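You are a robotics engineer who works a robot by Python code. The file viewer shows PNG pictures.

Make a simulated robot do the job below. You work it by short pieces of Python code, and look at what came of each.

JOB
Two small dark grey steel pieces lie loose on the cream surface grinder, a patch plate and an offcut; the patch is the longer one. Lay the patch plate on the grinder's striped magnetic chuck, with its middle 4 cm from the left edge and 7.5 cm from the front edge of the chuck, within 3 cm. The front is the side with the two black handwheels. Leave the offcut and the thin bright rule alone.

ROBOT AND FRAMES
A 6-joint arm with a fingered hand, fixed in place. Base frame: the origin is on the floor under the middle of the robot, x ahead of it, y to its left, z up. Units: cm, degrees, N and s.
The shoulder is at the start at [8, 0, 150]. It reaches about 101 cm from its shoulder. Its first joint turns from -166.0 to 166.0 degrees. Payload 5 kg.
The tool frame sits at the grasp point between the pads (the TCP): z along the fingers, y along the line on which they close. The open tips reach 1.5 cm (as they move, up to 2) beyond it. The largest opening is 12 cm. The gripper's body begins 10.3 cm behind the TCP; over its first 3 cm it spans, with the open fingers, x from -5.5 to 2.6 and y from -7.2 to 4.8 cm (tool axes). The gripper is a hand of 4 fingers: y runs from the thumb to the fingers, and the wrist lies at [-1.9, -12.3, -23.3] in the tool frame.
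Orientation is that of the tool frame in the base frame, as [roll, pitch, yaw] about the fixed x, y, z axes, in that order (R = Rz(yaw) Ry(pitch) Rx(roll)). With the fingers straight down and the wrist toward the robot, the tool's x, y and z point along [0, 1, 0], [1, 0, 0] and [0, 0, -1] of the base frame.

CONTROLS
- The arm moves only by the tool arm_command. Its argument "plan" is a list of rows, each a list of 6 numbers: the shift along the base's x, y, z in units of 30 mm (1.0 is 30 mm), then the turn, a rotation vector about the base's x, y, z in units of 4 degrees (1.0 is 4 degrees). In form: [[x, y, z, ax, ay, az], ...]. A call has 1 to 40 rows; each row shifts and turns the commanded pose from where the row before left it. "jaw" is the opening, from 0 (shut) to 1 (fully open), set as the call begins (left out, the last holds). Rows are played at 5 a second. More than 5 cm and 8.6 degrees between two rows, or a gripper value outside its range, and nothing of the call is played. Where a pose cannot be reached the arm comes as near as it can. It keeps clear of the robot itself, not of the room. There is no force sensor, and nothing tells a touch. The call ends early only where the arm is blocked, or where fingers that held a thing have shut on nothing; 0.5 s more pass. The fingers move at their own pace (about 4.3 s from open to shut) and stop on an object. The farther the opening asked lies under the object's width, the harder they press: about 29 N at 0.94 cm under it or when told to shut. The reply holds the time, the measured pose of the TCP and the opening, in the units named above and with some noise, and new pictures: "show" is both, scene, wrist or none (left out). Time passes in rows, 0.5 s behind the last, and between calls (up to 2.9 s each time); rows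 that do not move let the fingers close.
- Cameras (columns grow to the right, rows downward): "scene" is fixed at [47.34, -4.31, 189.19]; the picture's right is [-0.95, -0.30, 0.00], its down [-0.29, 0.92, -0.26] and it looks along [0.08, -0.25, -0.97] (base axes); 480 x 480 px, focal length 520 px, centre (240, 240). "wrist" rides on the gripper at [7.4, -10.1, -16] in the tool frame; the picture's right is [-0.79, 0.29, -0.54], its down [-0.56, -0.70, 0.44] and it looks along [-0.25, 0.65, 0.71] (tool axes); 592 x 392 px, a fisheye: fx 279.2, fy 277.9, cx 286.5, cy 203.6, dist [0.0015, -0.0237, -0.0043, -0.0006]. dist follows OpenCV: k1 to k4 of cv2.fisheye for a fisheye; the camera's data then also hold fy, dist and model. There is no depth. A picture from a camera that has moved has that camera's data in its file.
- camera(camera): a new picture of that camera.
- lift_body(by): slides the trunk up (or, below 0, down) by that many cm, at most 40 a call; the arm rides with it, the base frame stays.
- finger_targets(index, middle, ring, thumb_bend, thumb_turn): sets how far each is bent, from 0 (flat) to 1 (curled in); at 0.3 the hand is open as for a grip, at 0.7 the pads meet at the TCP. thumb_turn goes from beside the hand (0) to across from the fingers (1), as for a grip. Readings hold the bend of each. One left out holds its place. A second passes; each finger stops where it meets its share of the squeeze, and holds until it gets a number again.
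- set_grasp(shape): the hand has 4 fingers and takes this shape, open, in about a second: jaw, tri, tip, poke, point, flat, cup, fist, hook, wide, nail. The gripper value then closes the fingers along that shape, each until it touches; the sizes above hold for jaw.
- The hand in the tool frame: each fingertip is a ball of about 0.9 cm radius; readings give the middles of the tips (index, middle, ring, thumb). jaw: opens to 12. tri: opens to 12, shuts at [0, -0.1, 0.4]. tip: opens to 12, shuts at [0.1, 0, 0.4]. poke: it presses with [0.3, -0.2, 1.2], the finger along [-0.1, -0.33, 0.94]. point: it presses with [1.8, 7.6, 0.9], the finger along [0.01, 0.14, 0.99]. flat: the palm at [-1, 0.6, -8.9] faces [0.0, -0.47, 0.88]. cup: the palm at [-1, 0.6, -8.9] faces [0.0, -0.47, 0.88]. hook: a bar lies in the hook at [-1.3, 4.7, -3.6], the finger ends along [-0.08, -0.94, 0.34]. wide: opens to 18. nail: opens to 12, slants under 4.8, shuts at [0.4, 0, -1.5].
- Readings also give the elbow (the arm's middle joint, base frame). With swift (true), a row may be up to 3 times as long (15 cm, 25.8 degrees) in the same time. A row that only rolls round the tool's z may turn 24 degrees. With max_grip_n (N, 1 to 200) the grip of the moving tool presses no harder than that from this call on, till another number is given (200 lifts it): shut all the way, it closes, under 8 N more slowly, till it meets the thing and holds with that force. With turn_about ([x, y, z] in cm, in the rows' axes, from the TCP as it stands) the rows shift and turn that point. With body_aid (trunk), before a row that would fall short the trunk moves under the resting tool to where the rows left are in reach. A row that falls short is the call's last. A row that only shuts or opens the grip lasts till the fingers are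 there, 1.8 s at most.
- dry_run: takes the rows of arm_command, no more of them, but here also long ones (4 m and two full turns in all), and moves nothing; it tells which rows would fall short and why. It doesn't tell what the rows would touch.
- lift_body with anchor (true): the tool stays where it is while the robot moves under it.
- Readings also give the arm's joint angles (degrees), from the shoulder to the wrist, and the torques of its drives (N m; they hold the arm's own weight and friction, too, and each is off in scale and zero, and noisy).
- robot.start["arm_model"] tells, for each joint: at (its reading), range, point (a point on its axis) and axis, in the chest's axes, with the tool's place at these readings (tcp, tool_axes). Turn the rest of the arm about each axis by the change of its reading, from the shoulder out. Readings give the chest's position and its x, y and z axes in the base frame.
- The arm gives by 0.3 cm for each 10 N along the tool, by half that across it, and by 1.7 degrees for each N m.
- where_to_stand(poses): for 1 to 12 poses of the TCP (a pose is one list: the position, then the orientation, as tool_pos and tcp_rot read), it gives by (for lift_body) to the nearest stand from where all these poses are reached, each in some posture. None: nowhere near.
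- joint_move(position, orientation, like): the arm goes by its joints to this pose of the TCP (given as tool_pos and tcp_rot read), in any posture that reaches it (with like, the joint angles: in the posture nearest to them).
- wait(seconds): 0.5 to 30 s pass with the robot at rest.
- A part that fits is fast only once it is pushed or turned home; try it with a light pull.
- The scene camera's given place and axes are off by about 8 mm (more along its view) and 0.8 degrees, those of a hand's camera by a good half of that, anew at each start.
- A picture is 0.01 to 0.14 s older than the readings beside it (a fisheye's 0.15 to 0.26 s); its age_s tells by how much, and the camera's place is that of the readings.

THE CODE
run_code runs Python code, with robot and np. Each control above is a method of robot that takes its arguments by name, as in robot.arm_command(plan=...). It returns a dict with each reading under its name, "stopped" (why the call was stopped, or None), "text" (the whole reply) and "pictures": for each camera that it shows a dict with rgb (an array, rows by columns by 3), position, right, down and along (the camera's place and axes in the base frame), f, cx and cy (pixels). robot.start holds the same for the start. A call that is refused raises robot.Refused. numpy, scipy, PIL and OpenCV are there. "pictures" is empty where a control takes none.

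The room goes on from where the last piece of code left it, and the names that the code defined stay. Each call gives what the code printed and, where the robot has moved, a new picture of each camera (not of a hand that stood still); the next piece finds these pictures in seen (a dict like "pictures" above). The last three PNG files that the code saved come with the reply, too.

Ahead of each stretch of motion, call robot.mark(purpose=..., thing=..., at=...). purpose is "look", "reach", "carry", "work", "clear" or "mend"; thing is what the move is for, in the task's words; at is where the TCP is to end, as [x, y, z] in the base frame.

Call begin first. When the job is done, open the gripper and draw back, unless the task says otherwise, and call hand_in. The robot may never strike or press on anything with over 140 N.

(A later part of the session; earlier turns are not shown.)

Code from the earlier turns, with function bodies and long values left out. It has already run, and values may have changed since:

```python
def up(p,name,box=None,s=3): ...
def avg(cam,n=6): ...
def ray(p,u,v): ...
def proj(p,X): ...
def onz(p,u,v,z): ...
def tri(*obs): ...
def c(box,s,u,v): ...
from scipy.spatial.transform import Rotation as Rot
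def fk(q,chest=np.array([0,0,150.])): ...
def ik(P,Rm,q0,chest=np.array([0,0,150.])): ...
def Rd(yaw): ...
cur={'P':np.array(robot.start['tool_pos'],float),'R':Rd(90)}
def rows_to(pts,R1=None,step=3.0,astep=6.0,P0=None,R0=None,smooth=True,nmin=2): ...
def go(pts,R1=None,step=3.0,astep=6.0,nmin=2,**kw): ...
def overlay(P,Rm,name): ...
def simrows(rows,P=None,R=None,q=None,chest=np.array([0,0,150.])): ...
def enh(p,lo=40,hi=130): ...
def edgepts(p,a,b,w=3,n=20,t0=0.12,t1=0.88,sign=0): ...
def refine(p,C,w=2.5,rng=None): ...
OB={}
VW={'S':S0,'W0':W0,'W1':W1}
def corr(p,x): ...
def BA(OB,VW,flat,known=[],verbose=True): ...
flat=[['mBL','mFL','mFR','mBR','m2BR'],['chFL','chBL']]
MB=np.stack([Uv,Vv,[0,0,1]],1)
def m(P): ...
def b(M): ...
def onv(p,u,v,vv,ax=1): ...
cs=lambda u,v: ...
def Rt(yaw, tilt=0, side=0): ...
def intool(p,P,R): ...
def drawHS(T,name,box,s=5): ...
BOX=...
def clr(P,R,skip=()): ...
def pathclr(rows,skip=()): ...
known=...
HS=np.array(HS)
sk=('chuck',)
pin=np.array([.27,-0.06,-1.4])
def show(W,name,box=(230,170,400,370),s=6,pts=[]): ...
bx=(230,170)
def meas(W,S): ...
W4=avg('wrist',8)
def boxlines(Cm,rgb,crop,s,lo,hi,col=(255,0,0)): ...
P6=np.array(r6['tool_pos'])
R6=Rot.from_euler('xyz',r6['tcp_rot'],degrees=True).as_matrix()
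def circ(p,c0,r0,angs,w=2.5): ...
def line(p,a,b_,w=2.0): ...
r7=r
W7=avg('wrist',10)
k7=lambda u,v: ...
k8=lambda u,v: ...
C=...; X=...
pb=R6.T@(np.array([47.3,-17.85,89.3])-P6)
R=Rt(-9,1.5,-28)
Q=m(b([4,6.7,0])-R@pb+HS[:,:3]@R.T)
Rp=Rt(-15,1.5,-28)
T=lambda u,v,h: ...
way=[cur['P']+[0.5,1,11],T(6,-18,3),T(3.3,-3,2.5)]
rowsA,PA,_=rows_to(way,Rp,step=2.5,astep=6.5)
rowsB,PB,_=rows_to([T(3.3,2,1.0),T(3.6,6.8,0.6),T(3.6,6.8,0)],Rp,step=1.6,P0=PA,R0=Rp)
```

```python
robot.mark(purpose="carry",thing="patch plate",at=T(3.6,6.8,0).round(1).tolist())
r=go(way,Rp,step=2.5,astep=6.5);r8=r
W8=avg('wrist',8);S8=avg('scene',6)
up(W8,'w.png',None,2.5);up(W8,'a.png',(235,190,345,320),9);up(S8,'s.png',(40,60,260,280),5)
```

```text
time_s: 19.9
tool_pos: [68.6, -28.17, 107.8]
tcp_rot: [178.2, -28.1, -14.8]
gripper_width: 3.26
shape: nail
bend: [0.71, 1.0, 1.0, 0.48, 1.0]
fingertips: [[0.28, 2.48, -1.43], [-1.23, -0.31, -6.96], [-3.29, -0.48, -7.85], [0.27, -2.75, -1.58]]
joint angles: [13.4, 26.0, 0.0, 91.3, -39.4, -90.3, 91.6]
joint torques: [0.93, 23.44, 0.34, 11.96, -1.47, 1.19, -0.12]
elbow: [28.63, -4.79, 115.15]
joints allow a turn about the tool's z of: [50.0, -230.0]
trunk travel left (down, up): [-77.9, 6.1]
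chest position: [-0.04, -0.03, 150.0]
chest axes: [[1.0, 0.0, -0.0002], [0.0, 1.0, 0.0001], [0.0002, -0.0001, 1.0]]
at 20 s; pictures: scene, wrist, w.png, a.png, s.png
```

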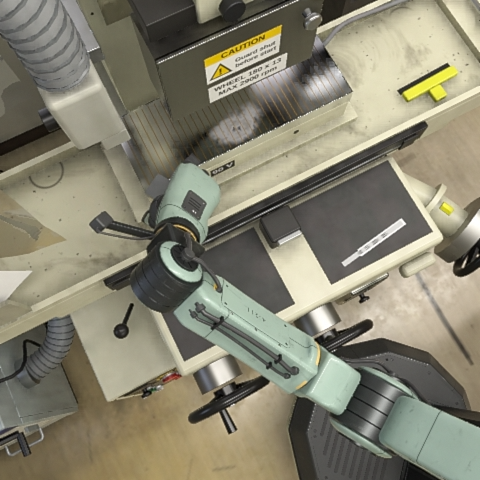

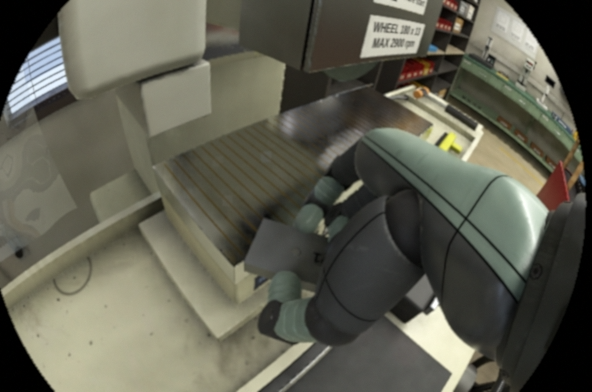

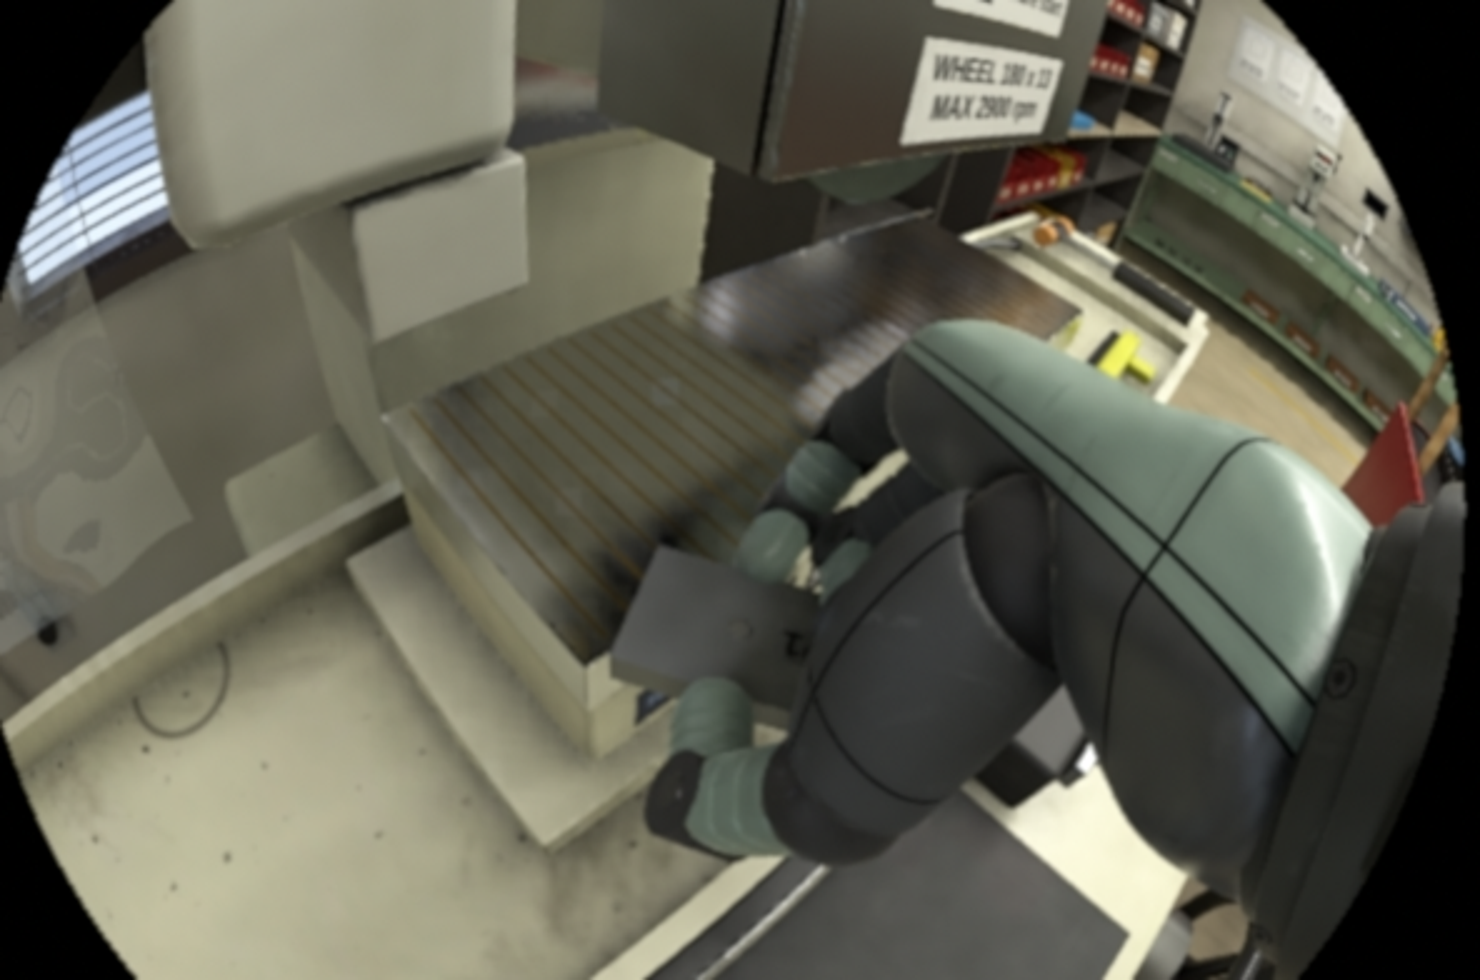

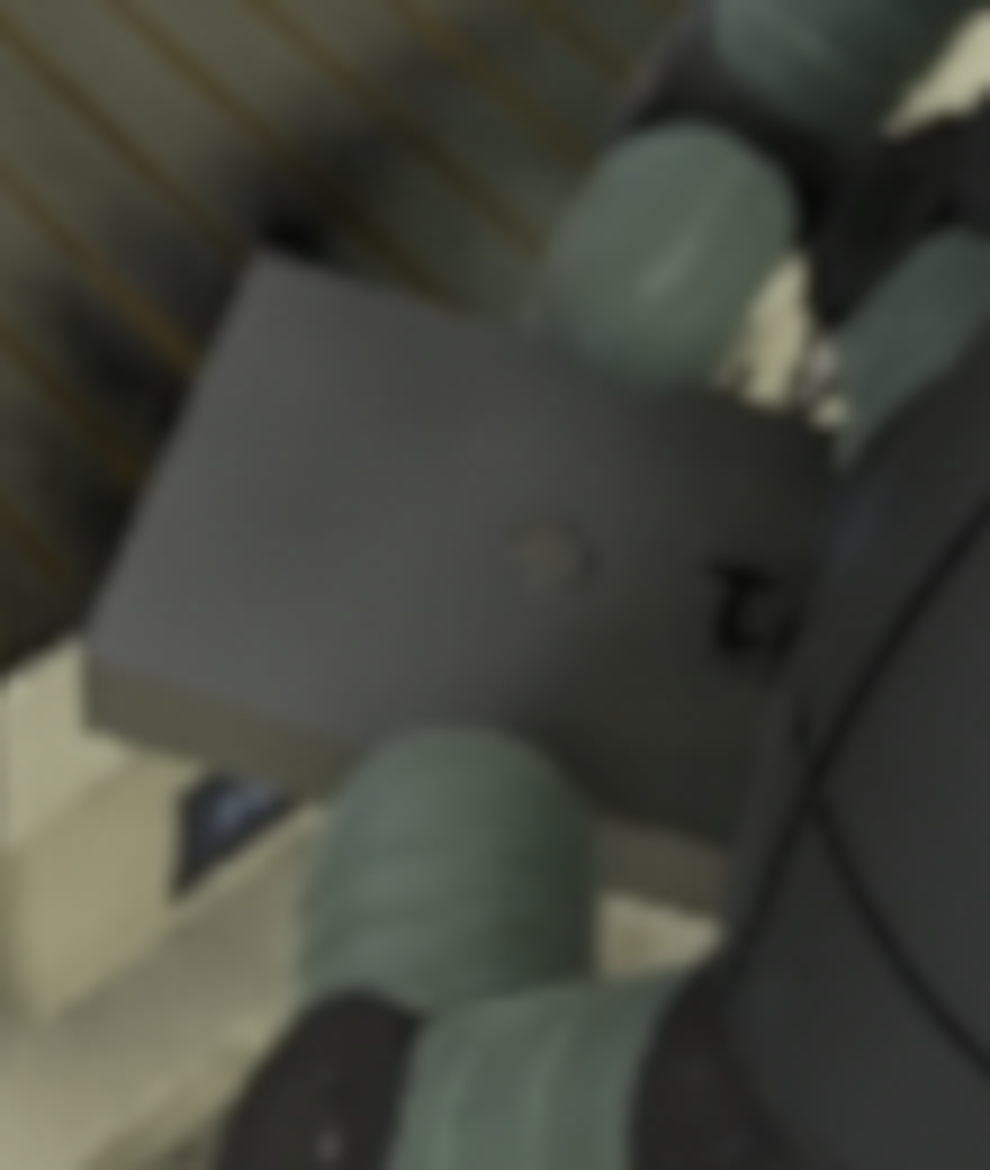

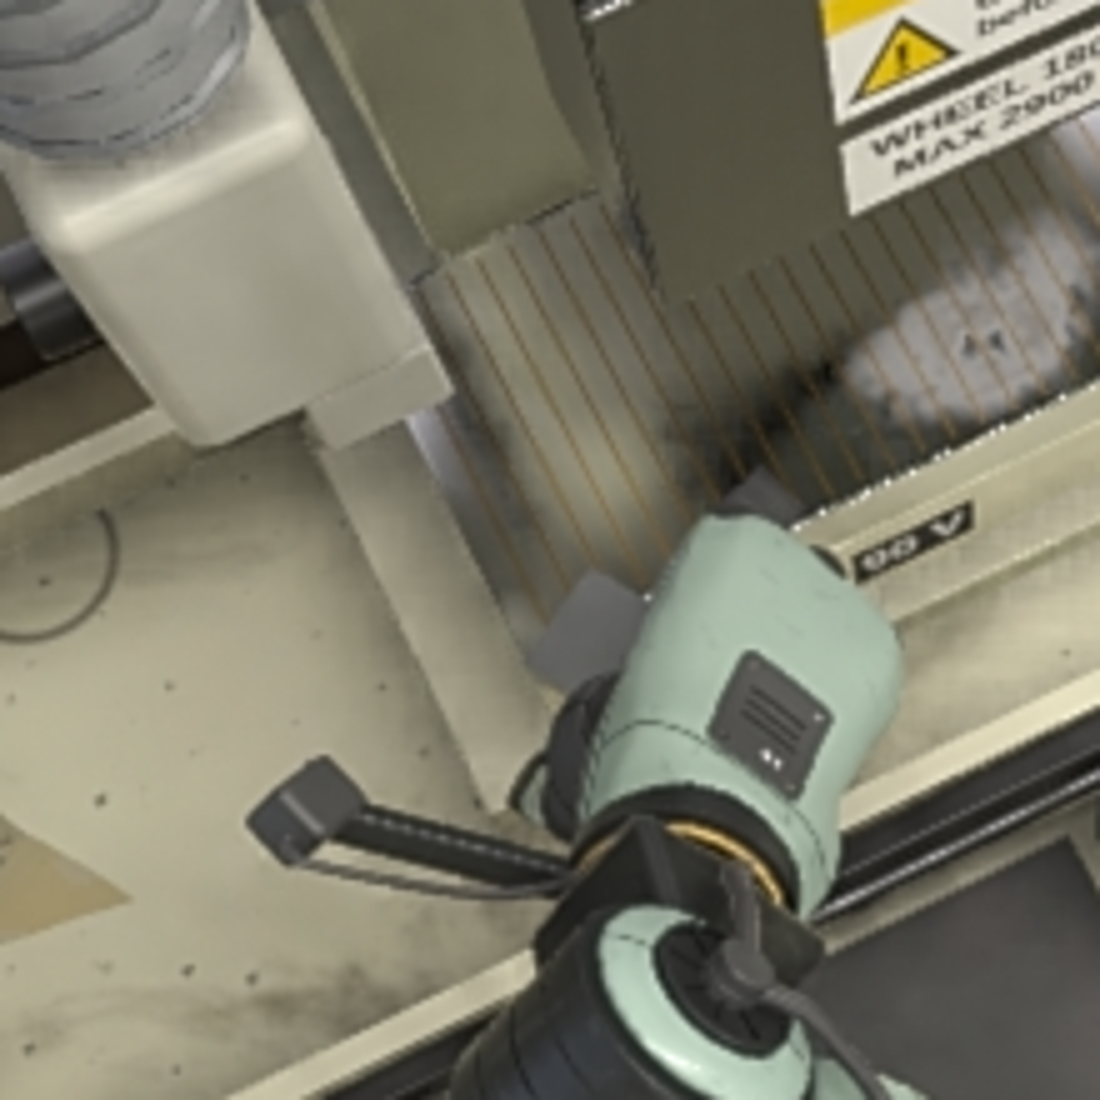

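```python
VW['W8']=W8;k=lambda u,v:c((0,0),2.5,u,v)
OB['chFL']['W8']=k(585,668);OB['chBL']['W8']=k(383,416);OB['hood']['W8']=k(528,281);OB['hood2']['W8']=k(376,343);OB['base']['W8']=k(547,847)
OB['gBL']={'S':cs(364,606),'W8':k(773,183)}
OB['wl']={'S':cs(550,519),'W8':k(901,145)};OB['wl2']={'S':cs(538,446),'W8':k(925,36)}
OB['chFR']={'S':cs(1264,459),'W8':k(1083,312)};OB['mFR']['W8']=k(1130,935)
C,X,xx=BA(OB,VW,[flat[0],['chFL','chBL','chFR'],['card0','card1','card2','card3','p3','p2','pc'],['lab1','lab3'],['lab2','lab4']],[k_[:3]+(k_[3]*2,) for k_ in known],verbose=False)
print(xx[:12],X['mFL'])
for k_ in['chFL','chBL','chFR','hood','hood2','gBL','guardTL','wl']:print(k_,m(X[k_]),np.array([np.linalg.norm(proj(C[v],X[k_])-u) for v,u in OB[k_].items()]))
print('guard side',onv(C['W8'],*k(752,176),8.6,0),onv(C['W8'],*k(640,128),8.6,0))
print(np.array(r8['tool_pos'])-cur['P'])
```

```text
[-0.08  0.14 -1.32 -0.69 -0.35  0.22 -0.15  0.06  0.02 -0.37  0.29 -0.02] [58.78 -2.79 89.14]
chFL [0.32 0.06 0.04] [0.47 0.31 2.32 0.27 0.38 0.95]
chBL [ 0.57 15.09  0.14] [0.88 0.47 0.3 ]
chFR [41.72 -0.26  0.09] [0.06 0.07]
hood [ 2.2   4.61 10.69] [0.46 0.12 0.57 0.2 ]
hood2 [-1.91  4.5  10.71] [0.57 0.66 0.37]
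gBL [ 9.1   3.1  12.43] [0.91 0.34]
guardTL [ 8.87  3.21 27.73] [0.67 0.58]
wl [15.24  2.86 13.09] [0.16 0.09]
guard side [ 8.6   3.43 12.59] [ 8.6   8.32 12.64]
[ 0.12 -0.15 -0.17]
at 20 s; pictures: none, as the robot has not moved
```

```python
BOX.update(hood=([-7.3,4.5,10.65],[2.2,13,45]),guard=([8.8,3.1,12.4],[33.4,14,45]))
way=[T(3.6,2,1.2),T(3.9,6.75,0.85),T(3.9,6.75,0.1)]
print(pathclr(rows_to(way,Rp,step=1.3)[0]))
robot.mark(purpose="carry",thing="patch plate",at=way[-1].round(1).tolist())
r=go(way,Rp,step=1.3);r9=r;print(np.array(r['tool_pos'])-cur['P'])
W9=avg('wrist',8);S9=avg('scene',6)
up(W9,'w.png',None,2.5);up(W9,'a.png',(235,190,345,320),9);up(S9,'s.png',(40,40,260,260),5)
```

```text
3.7ch 3.5ch 3.3ch 3.0ch 2.8ch 2.3gu 1.4gu 0.9gu 0.8gu 0.7gu 0.9gu 1.1ch 0.9ch
time_s: 22.8
tool_pos: [75.0, -35.18, 105.91]
tcp_rot: [178.5, -28.0, -15.0]
gripper_width: 3.3
shape: nail
bend: [0.71, 1.0, 1.0, 0.48, 1.0]
fingertips: [[0.36, 2.47, -1.51], [-1.23, -0.31, -6.96], [-3.29, -0.48, -7.85], [0.33, -2.85, -1.58]]
joint angles: [18.6, 37.1, 0.0, 68.2, -37.7, -77.9, 95.3]
joint torques: [1.01, 24.5, -0.81, 10.02, -0.93, 0.7, -0.14]
elbow: [34.18, -8.92, 119.82]
joints allow a turn about the tool's z of: [60.0, -190.0]
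trunk travel left (down, up): [-77.9, 6.1]
chest position: [-0.0, -0.04, 149.95]
chest axes: [[1.0, 0.0, 0.0003], [0.0, 1.0, -0.0001], [-0.0003, 0.0001, 1.0]]
[0.06 0.17 0.34]
at 23 s; pictures: scene, wrist, w.png, a.png, s.png
```

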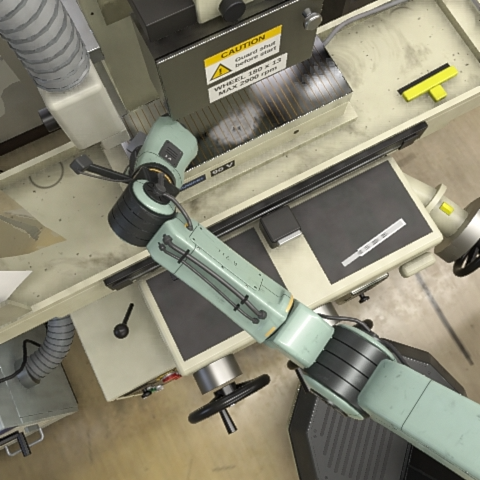

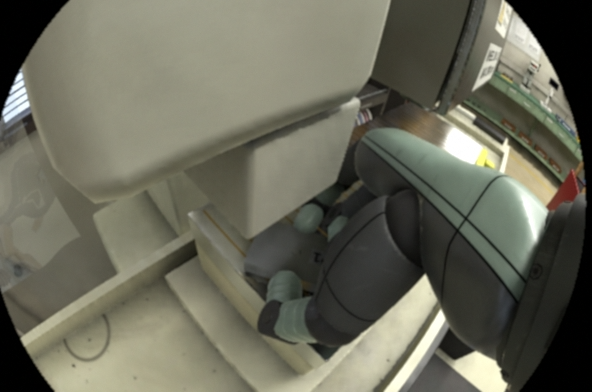

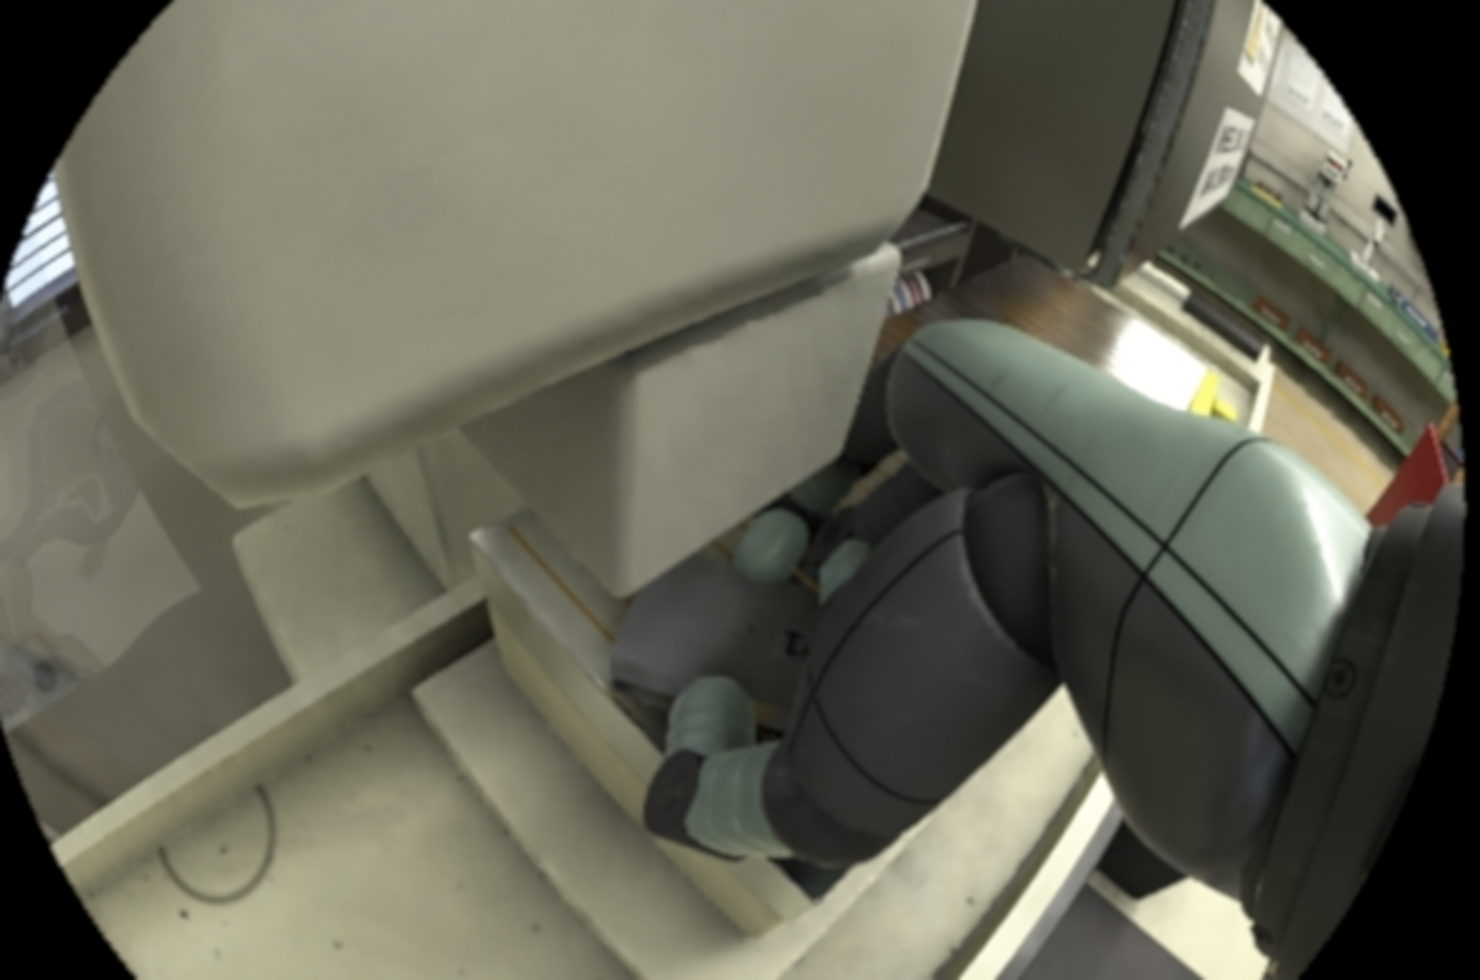

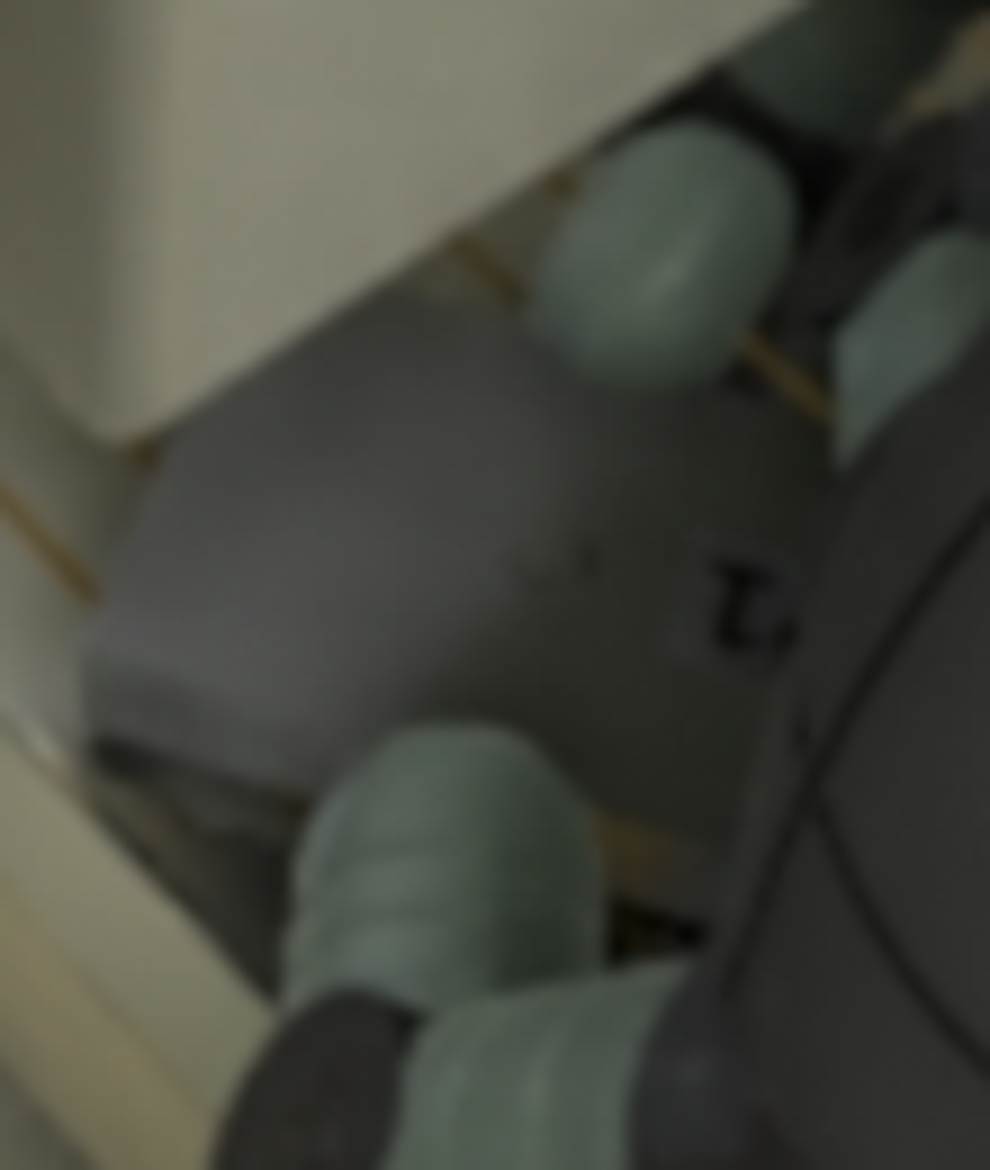

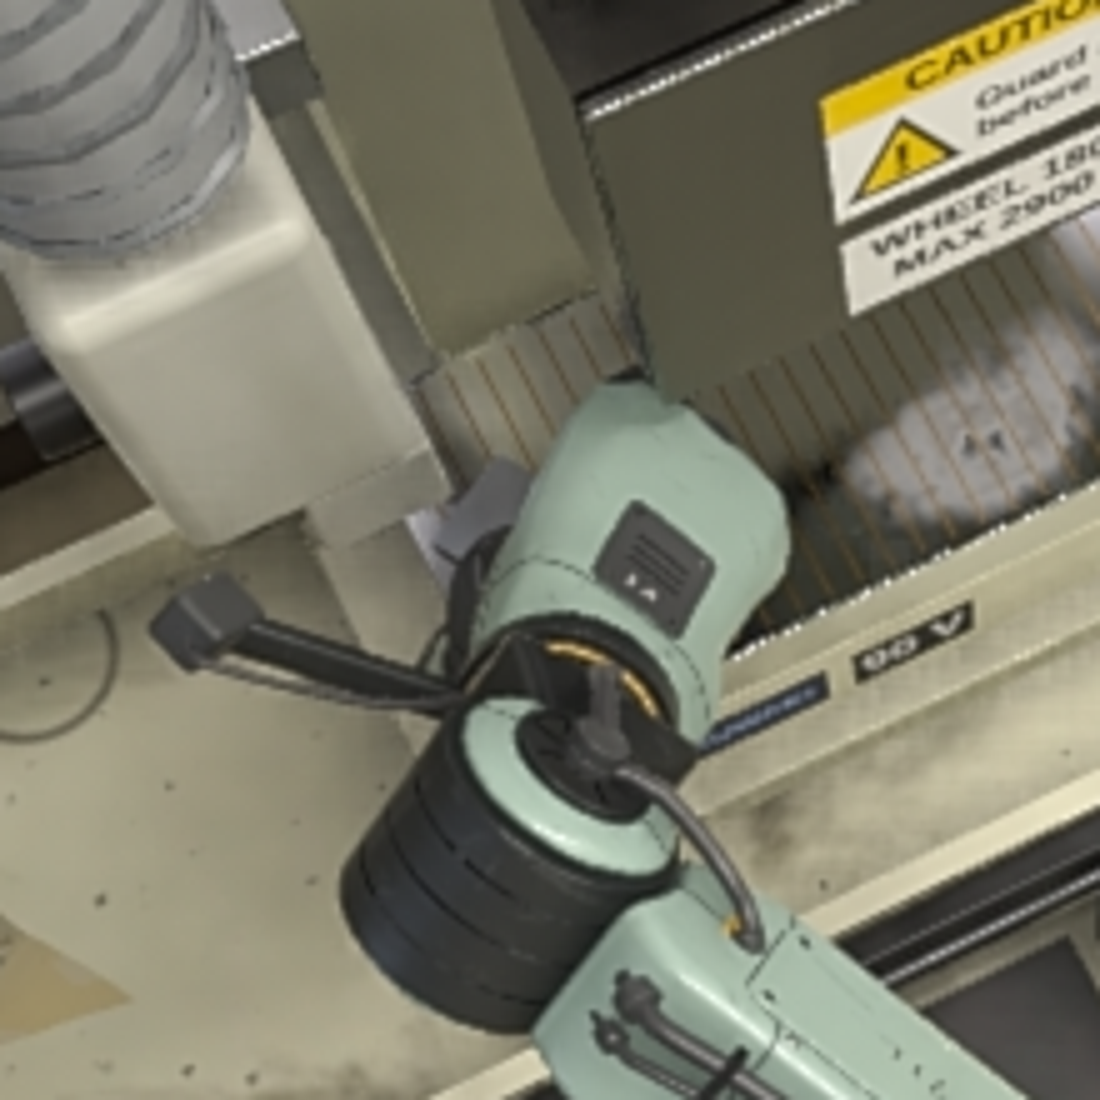

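```python
P9=np.array(r9['tool_pos']);R9=Rot.from_euler('xyz',r9['tcp_rot'],degrees=True).as_matrix();print('plate',m(P9+R9@pb)-m(X['chFL']))
robot.mark(purpose="clear",thing="patch plate",at=T(6,-14,6).round(1).tolist())
r=robot.arm_command(plan=[[0,0,0.05,0,0,0]]*4,jaw=0.39);cur['P']=cur['P']+[0,0,0.6];print(r['text']);r10=r
W10=avg('wrist',8);up(enh(W10,10,130),'a.png',(235,190,345,320),9)
ex=np.array([-np.cos(np.radians(15)),np.sin(np.radians(15)),0])
R1=Rt(-15,1.5,-35)
Pa=cur['P']+Rp@pin-R1@pin+ex*4+[0,0,0.5]
rv=Rot.from_matrix(R1@Rp.T).as_rotvec(degrees=True)
d=Pa-cur['P']
rowsC=[list(np.r_[d[:2]*f/3,d[2]*g/3,rv*h/4]) for f,g,h in zip([.06,.14,.2,.27,.33],[.5,.3,.2,0,0],[.25,.35,.25,.15,0])]
Pe=T(6,-14,6);n=8;w=np.array([1.6,1.9,2.2,2.4,2.3,1.9,1.2,.5]);w/=w.sum();wz=np.array([.1,.5,1.2,2,2.4,2.2,1.5,.6]);wz/=wz.sum();d=Pe-Pa
rowsC+=[list(np.r_[d[:2]*f/3,d[2]*g/3,0,0,0]) for f,g in zip(w,wz)]
print(pathclr(rowsC,('chuck',)));print(pathclr(rowsC,('guard','hood')));print(robot.dry_run(plan=rowsC)['text'])
```

```text
plate [3.42 6.61 0.39]
time_s: 24.1
tool_pos: [75.07, -35.31, 106.17]
tcp_rot: [178.4, -28.0, -14.9]
gripper_width: 4.84
shape: nail
bend: [0.63, 0.95, 0.98, 0.42, 1.0]
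fingertips: [[0.23, 3.26, -1.52], [-1.18, -0.49, -6.0], [-3.33, -0.61, -7.1], [0.2, -3.46, -1.66]]
joint angles: [18.6, 37.4, 0.0, 68.2, -37.7, -78.2, 95.0]
joint torques: [0.39, 26.03, -0.72, 11.75, -1.27, 0.78, -0.18]
elbow: [34.54, -9.16, 120.11]
joints allow a turn about the tool's z of: [60.0, -190.0]
trunk travel left (down, up): [-77.9, 6.1]
chest position: [-0.04, -0.05, 150.05]
chest axes: [[1.0, 0.0, -0.0001], [0.0, 1.0, 0.0], [0.0001, 0.0, 1.0]]
0.6gu 0.4gu 0.7gu 1.3gu 1.9gu 3.0wh 4.8wh 7.2wh 9.3gu 11.2ta 12.5ta 13.3ta 13.6ta
1.7ch 1.8ch 1.8ch 1.7ch 1.7ch 2.1ch 2.5ch 3.5ch 6.0ch 8.9ch 11.4ch 13.0ch 13.6ta
every row is in reach
fingertips at the last pose, as now bent (base frame): [[57.3, -25.1, 112.8], [54.8, -20.3, 115.6], [52.5, -19.6, 115.3], [59.1, -18.6, 112.8]]
at 24 s; pictures: scene, wrist, a.png
```

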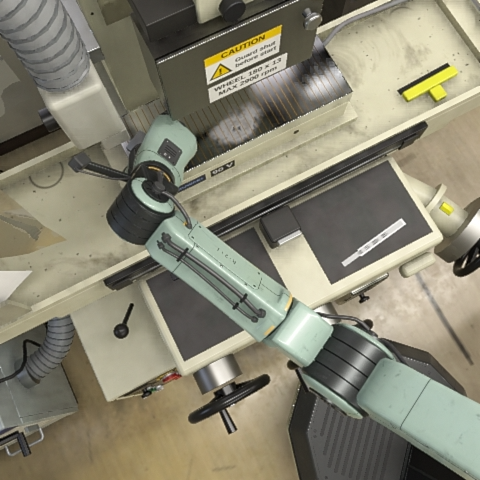

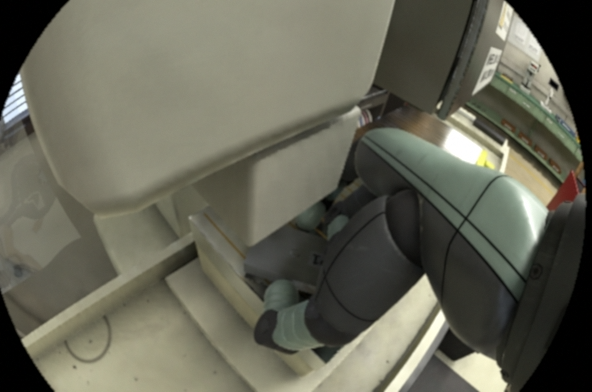

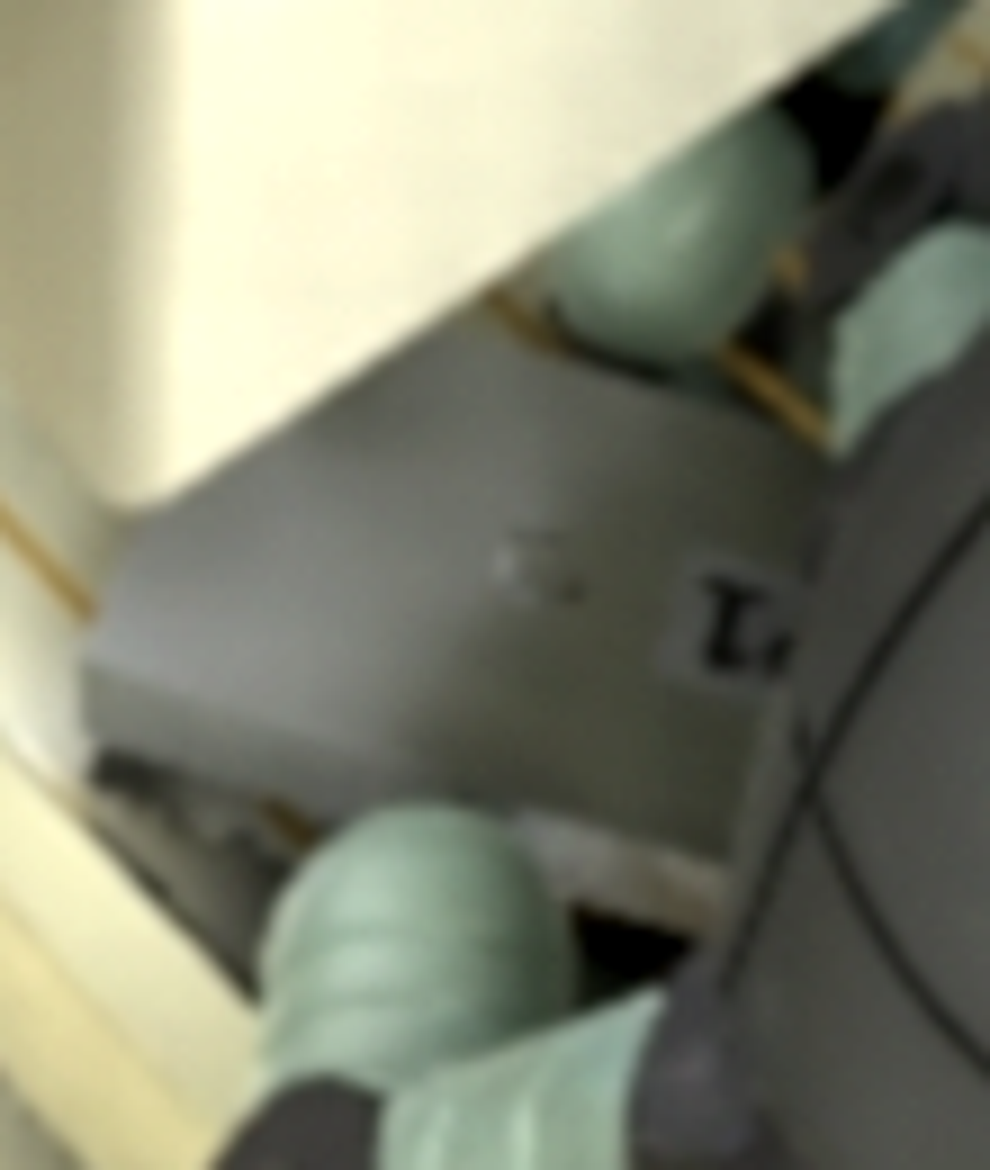

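```python
for i,g in enumerate([.5,.3,.2]): rowsC[i][2]-=0.35*g/3
for i in(4,5): rowsC[i][2]+=0.175/3
print(pathclr(rowsC,('chuck',)))
robot.mark(purpose="clear",thing="patch plate",at=Pe.round(1).tolist())
r=robot.arm_command(plan=rowsC);cur['P']=Pe;cur['R']=R1;print(r['text'])
W11=avg('wrist',8);S11=avg('scene',8)
up(W11,'w.png',None,2.5);up(S11,'s.png',(90,80,220,210),8)
```

```text
0.7gu 0.7gu 1.0gu 1.6gu 2.0gu 3.0wh 4.8wh 7.2wh 9.3gu 11.2ta 12.5ta 13.3ta 13.6ta
time_s: 27.1
tool_pos: [58.8, -22.2, 111.51]
tcp_rot: [178.6, -34.9, -15.0]
gripper_width: 4.79
shape: nail
bend: [0.64, 0.93, 0.95, 0.44, 1.0]
fingertips: [[0.24, 3.23, -1.48], [-1.2, -0.33, -5.61], [-3.35, -0.84, -6.58], [0.2, -3.46, -1.66]]
joint angles: [8.5, 10.9, 0.0, 118.2, -42.3, -96.6, 91.2]
joint torques: [0.42, 16.11, -0.42, 10.38, -1.12, 1.01, -0.24]
elbow: [19.42, -1.74, 110.4]
joints allow a turn about the tool's z of: [30.0, -190.0]
trunk travel left (down, up): [-77.9, 6.1]
chest position: [-0.06, -0.04, 150.05]
chest axes: [[1.0, 0.0, 0.0001], [0.0, 1.0, 0.0], [-0.0001, 0.0, 1.0]]
at 27 s; pictures: scene, wrist, w.png, s.png
```

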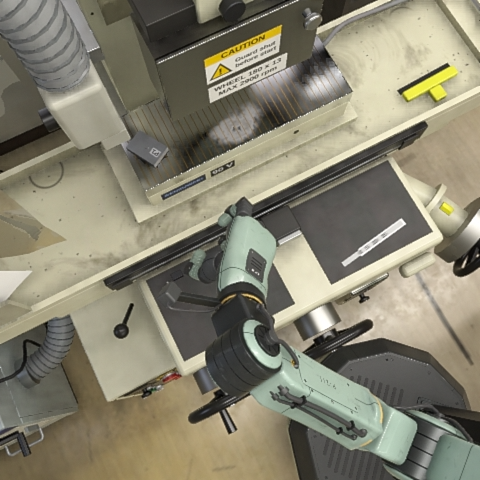

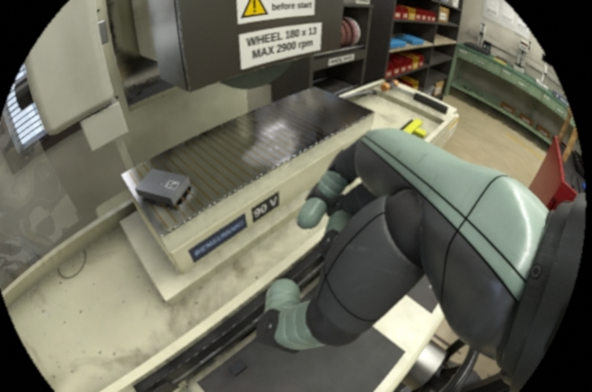

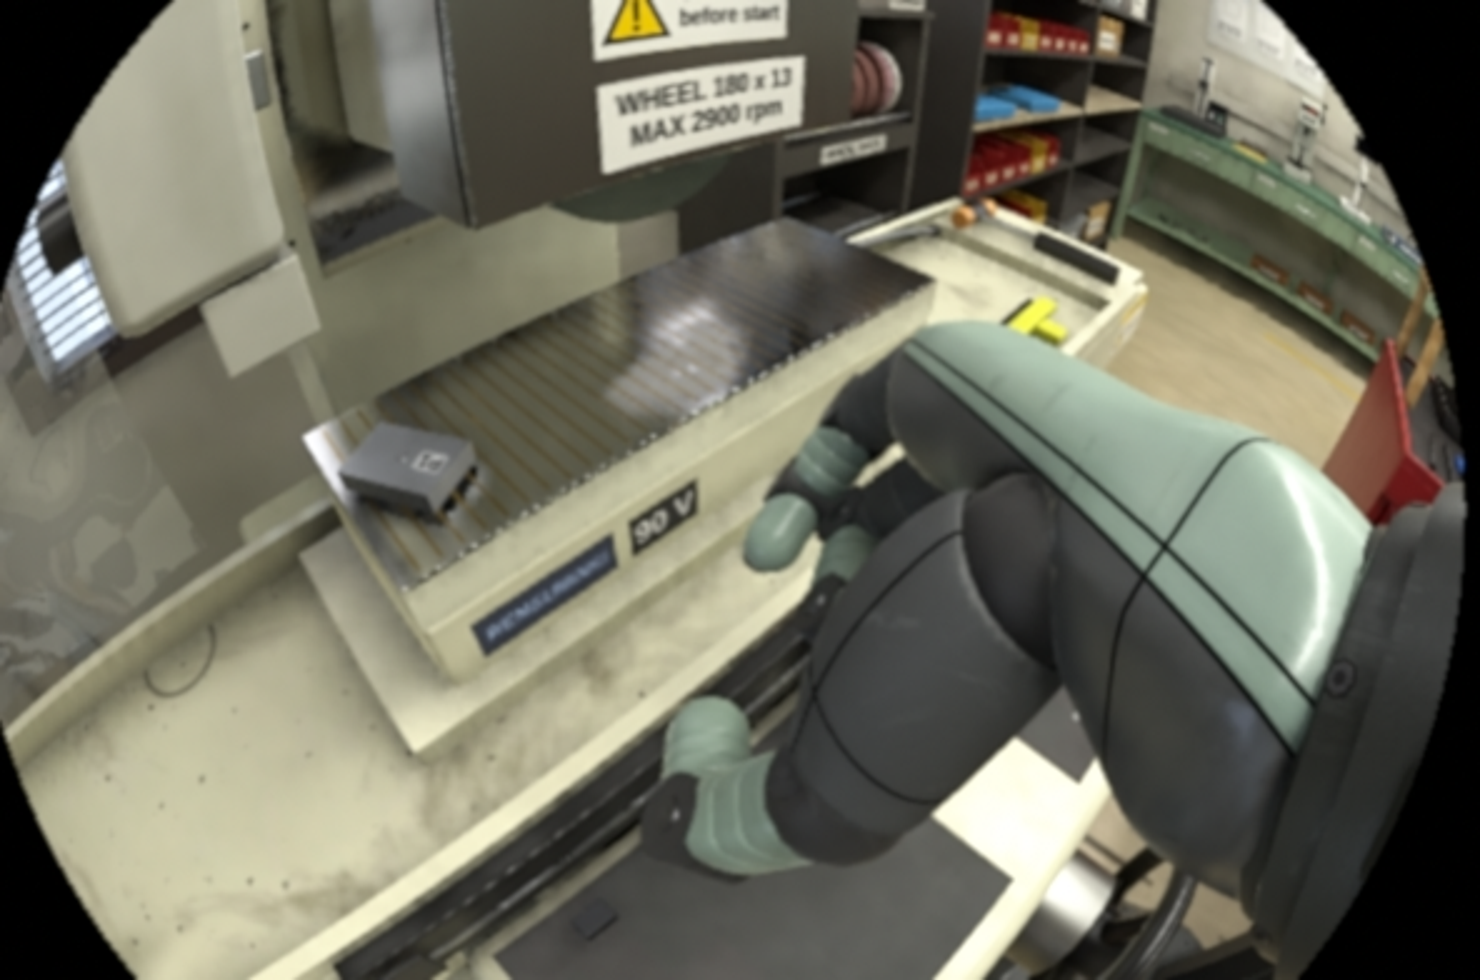

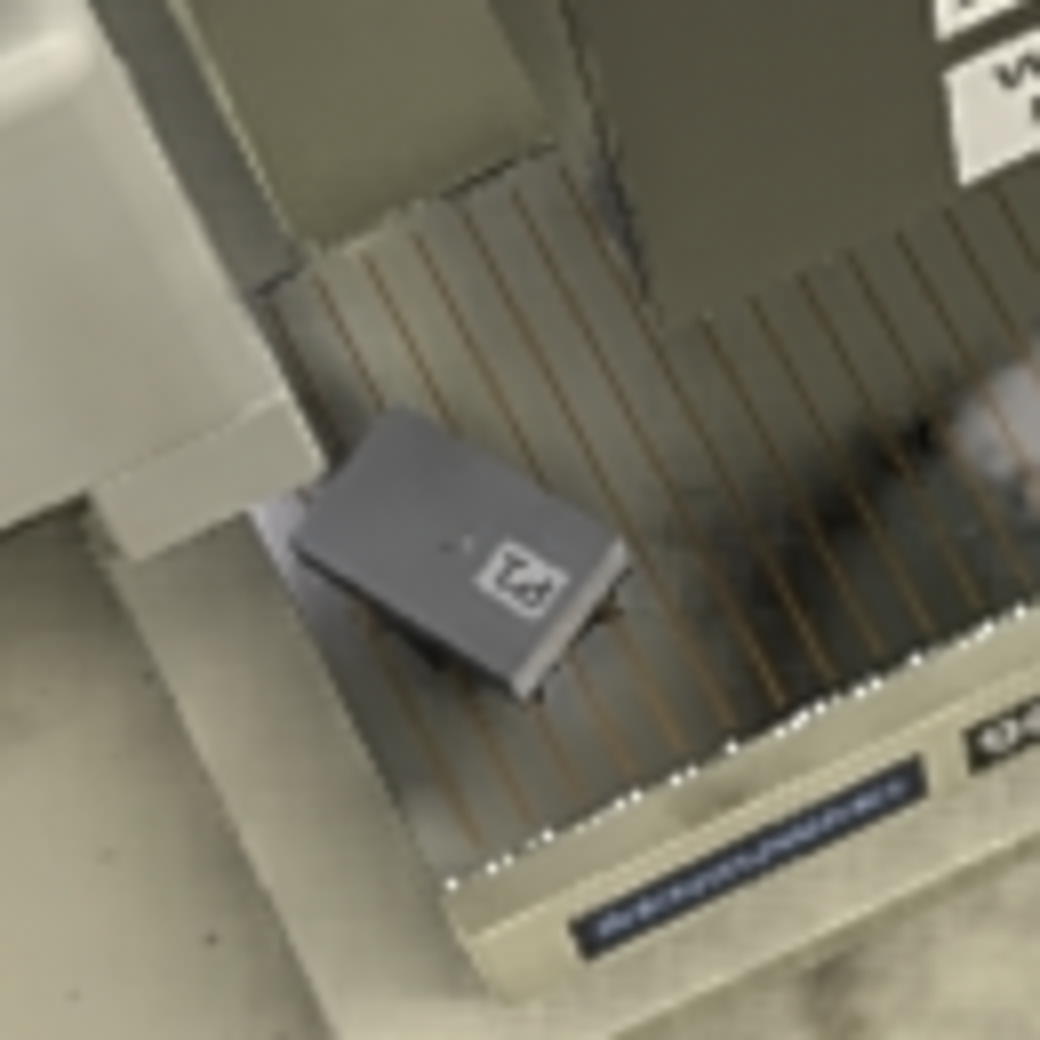

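```python
zc=106.1;k9=lambda u,v:c((90,80),8,u,v)
fl=onz(C['S'],*k9(441,887),zc);ctr=np.mean([onz(C['S'],*k9(*u),zc+1.15) for u in[(397,402),(622,537),(513,680),(288,540)]],0);print('scene',(ctr-fl)@MB)
Wc=corr(W11,xx[6:12]);fl=onz(Wc,*k(405,592),zc);ctr=np.mean([onz(Wc,*k(*u),zc+1.15) for u in[(381,421),(473,444),(432,499),(338,471)]],0);print('wrist',(ctr-fl)@MB)
print('offcut',onz(Wc,*k(594,917),89.9),X['off'])
```

```text
scene [3.67 6.63 1.15]
wrist [3.68 6.84 1.15]
offcut [ 65.42 -17.92  89.9 ] [ 65.52 -18.    89.72]
at 27 s; pictures: none, as the robot has not moved
```

Request:
hand_in()

```text
Handed in.
```

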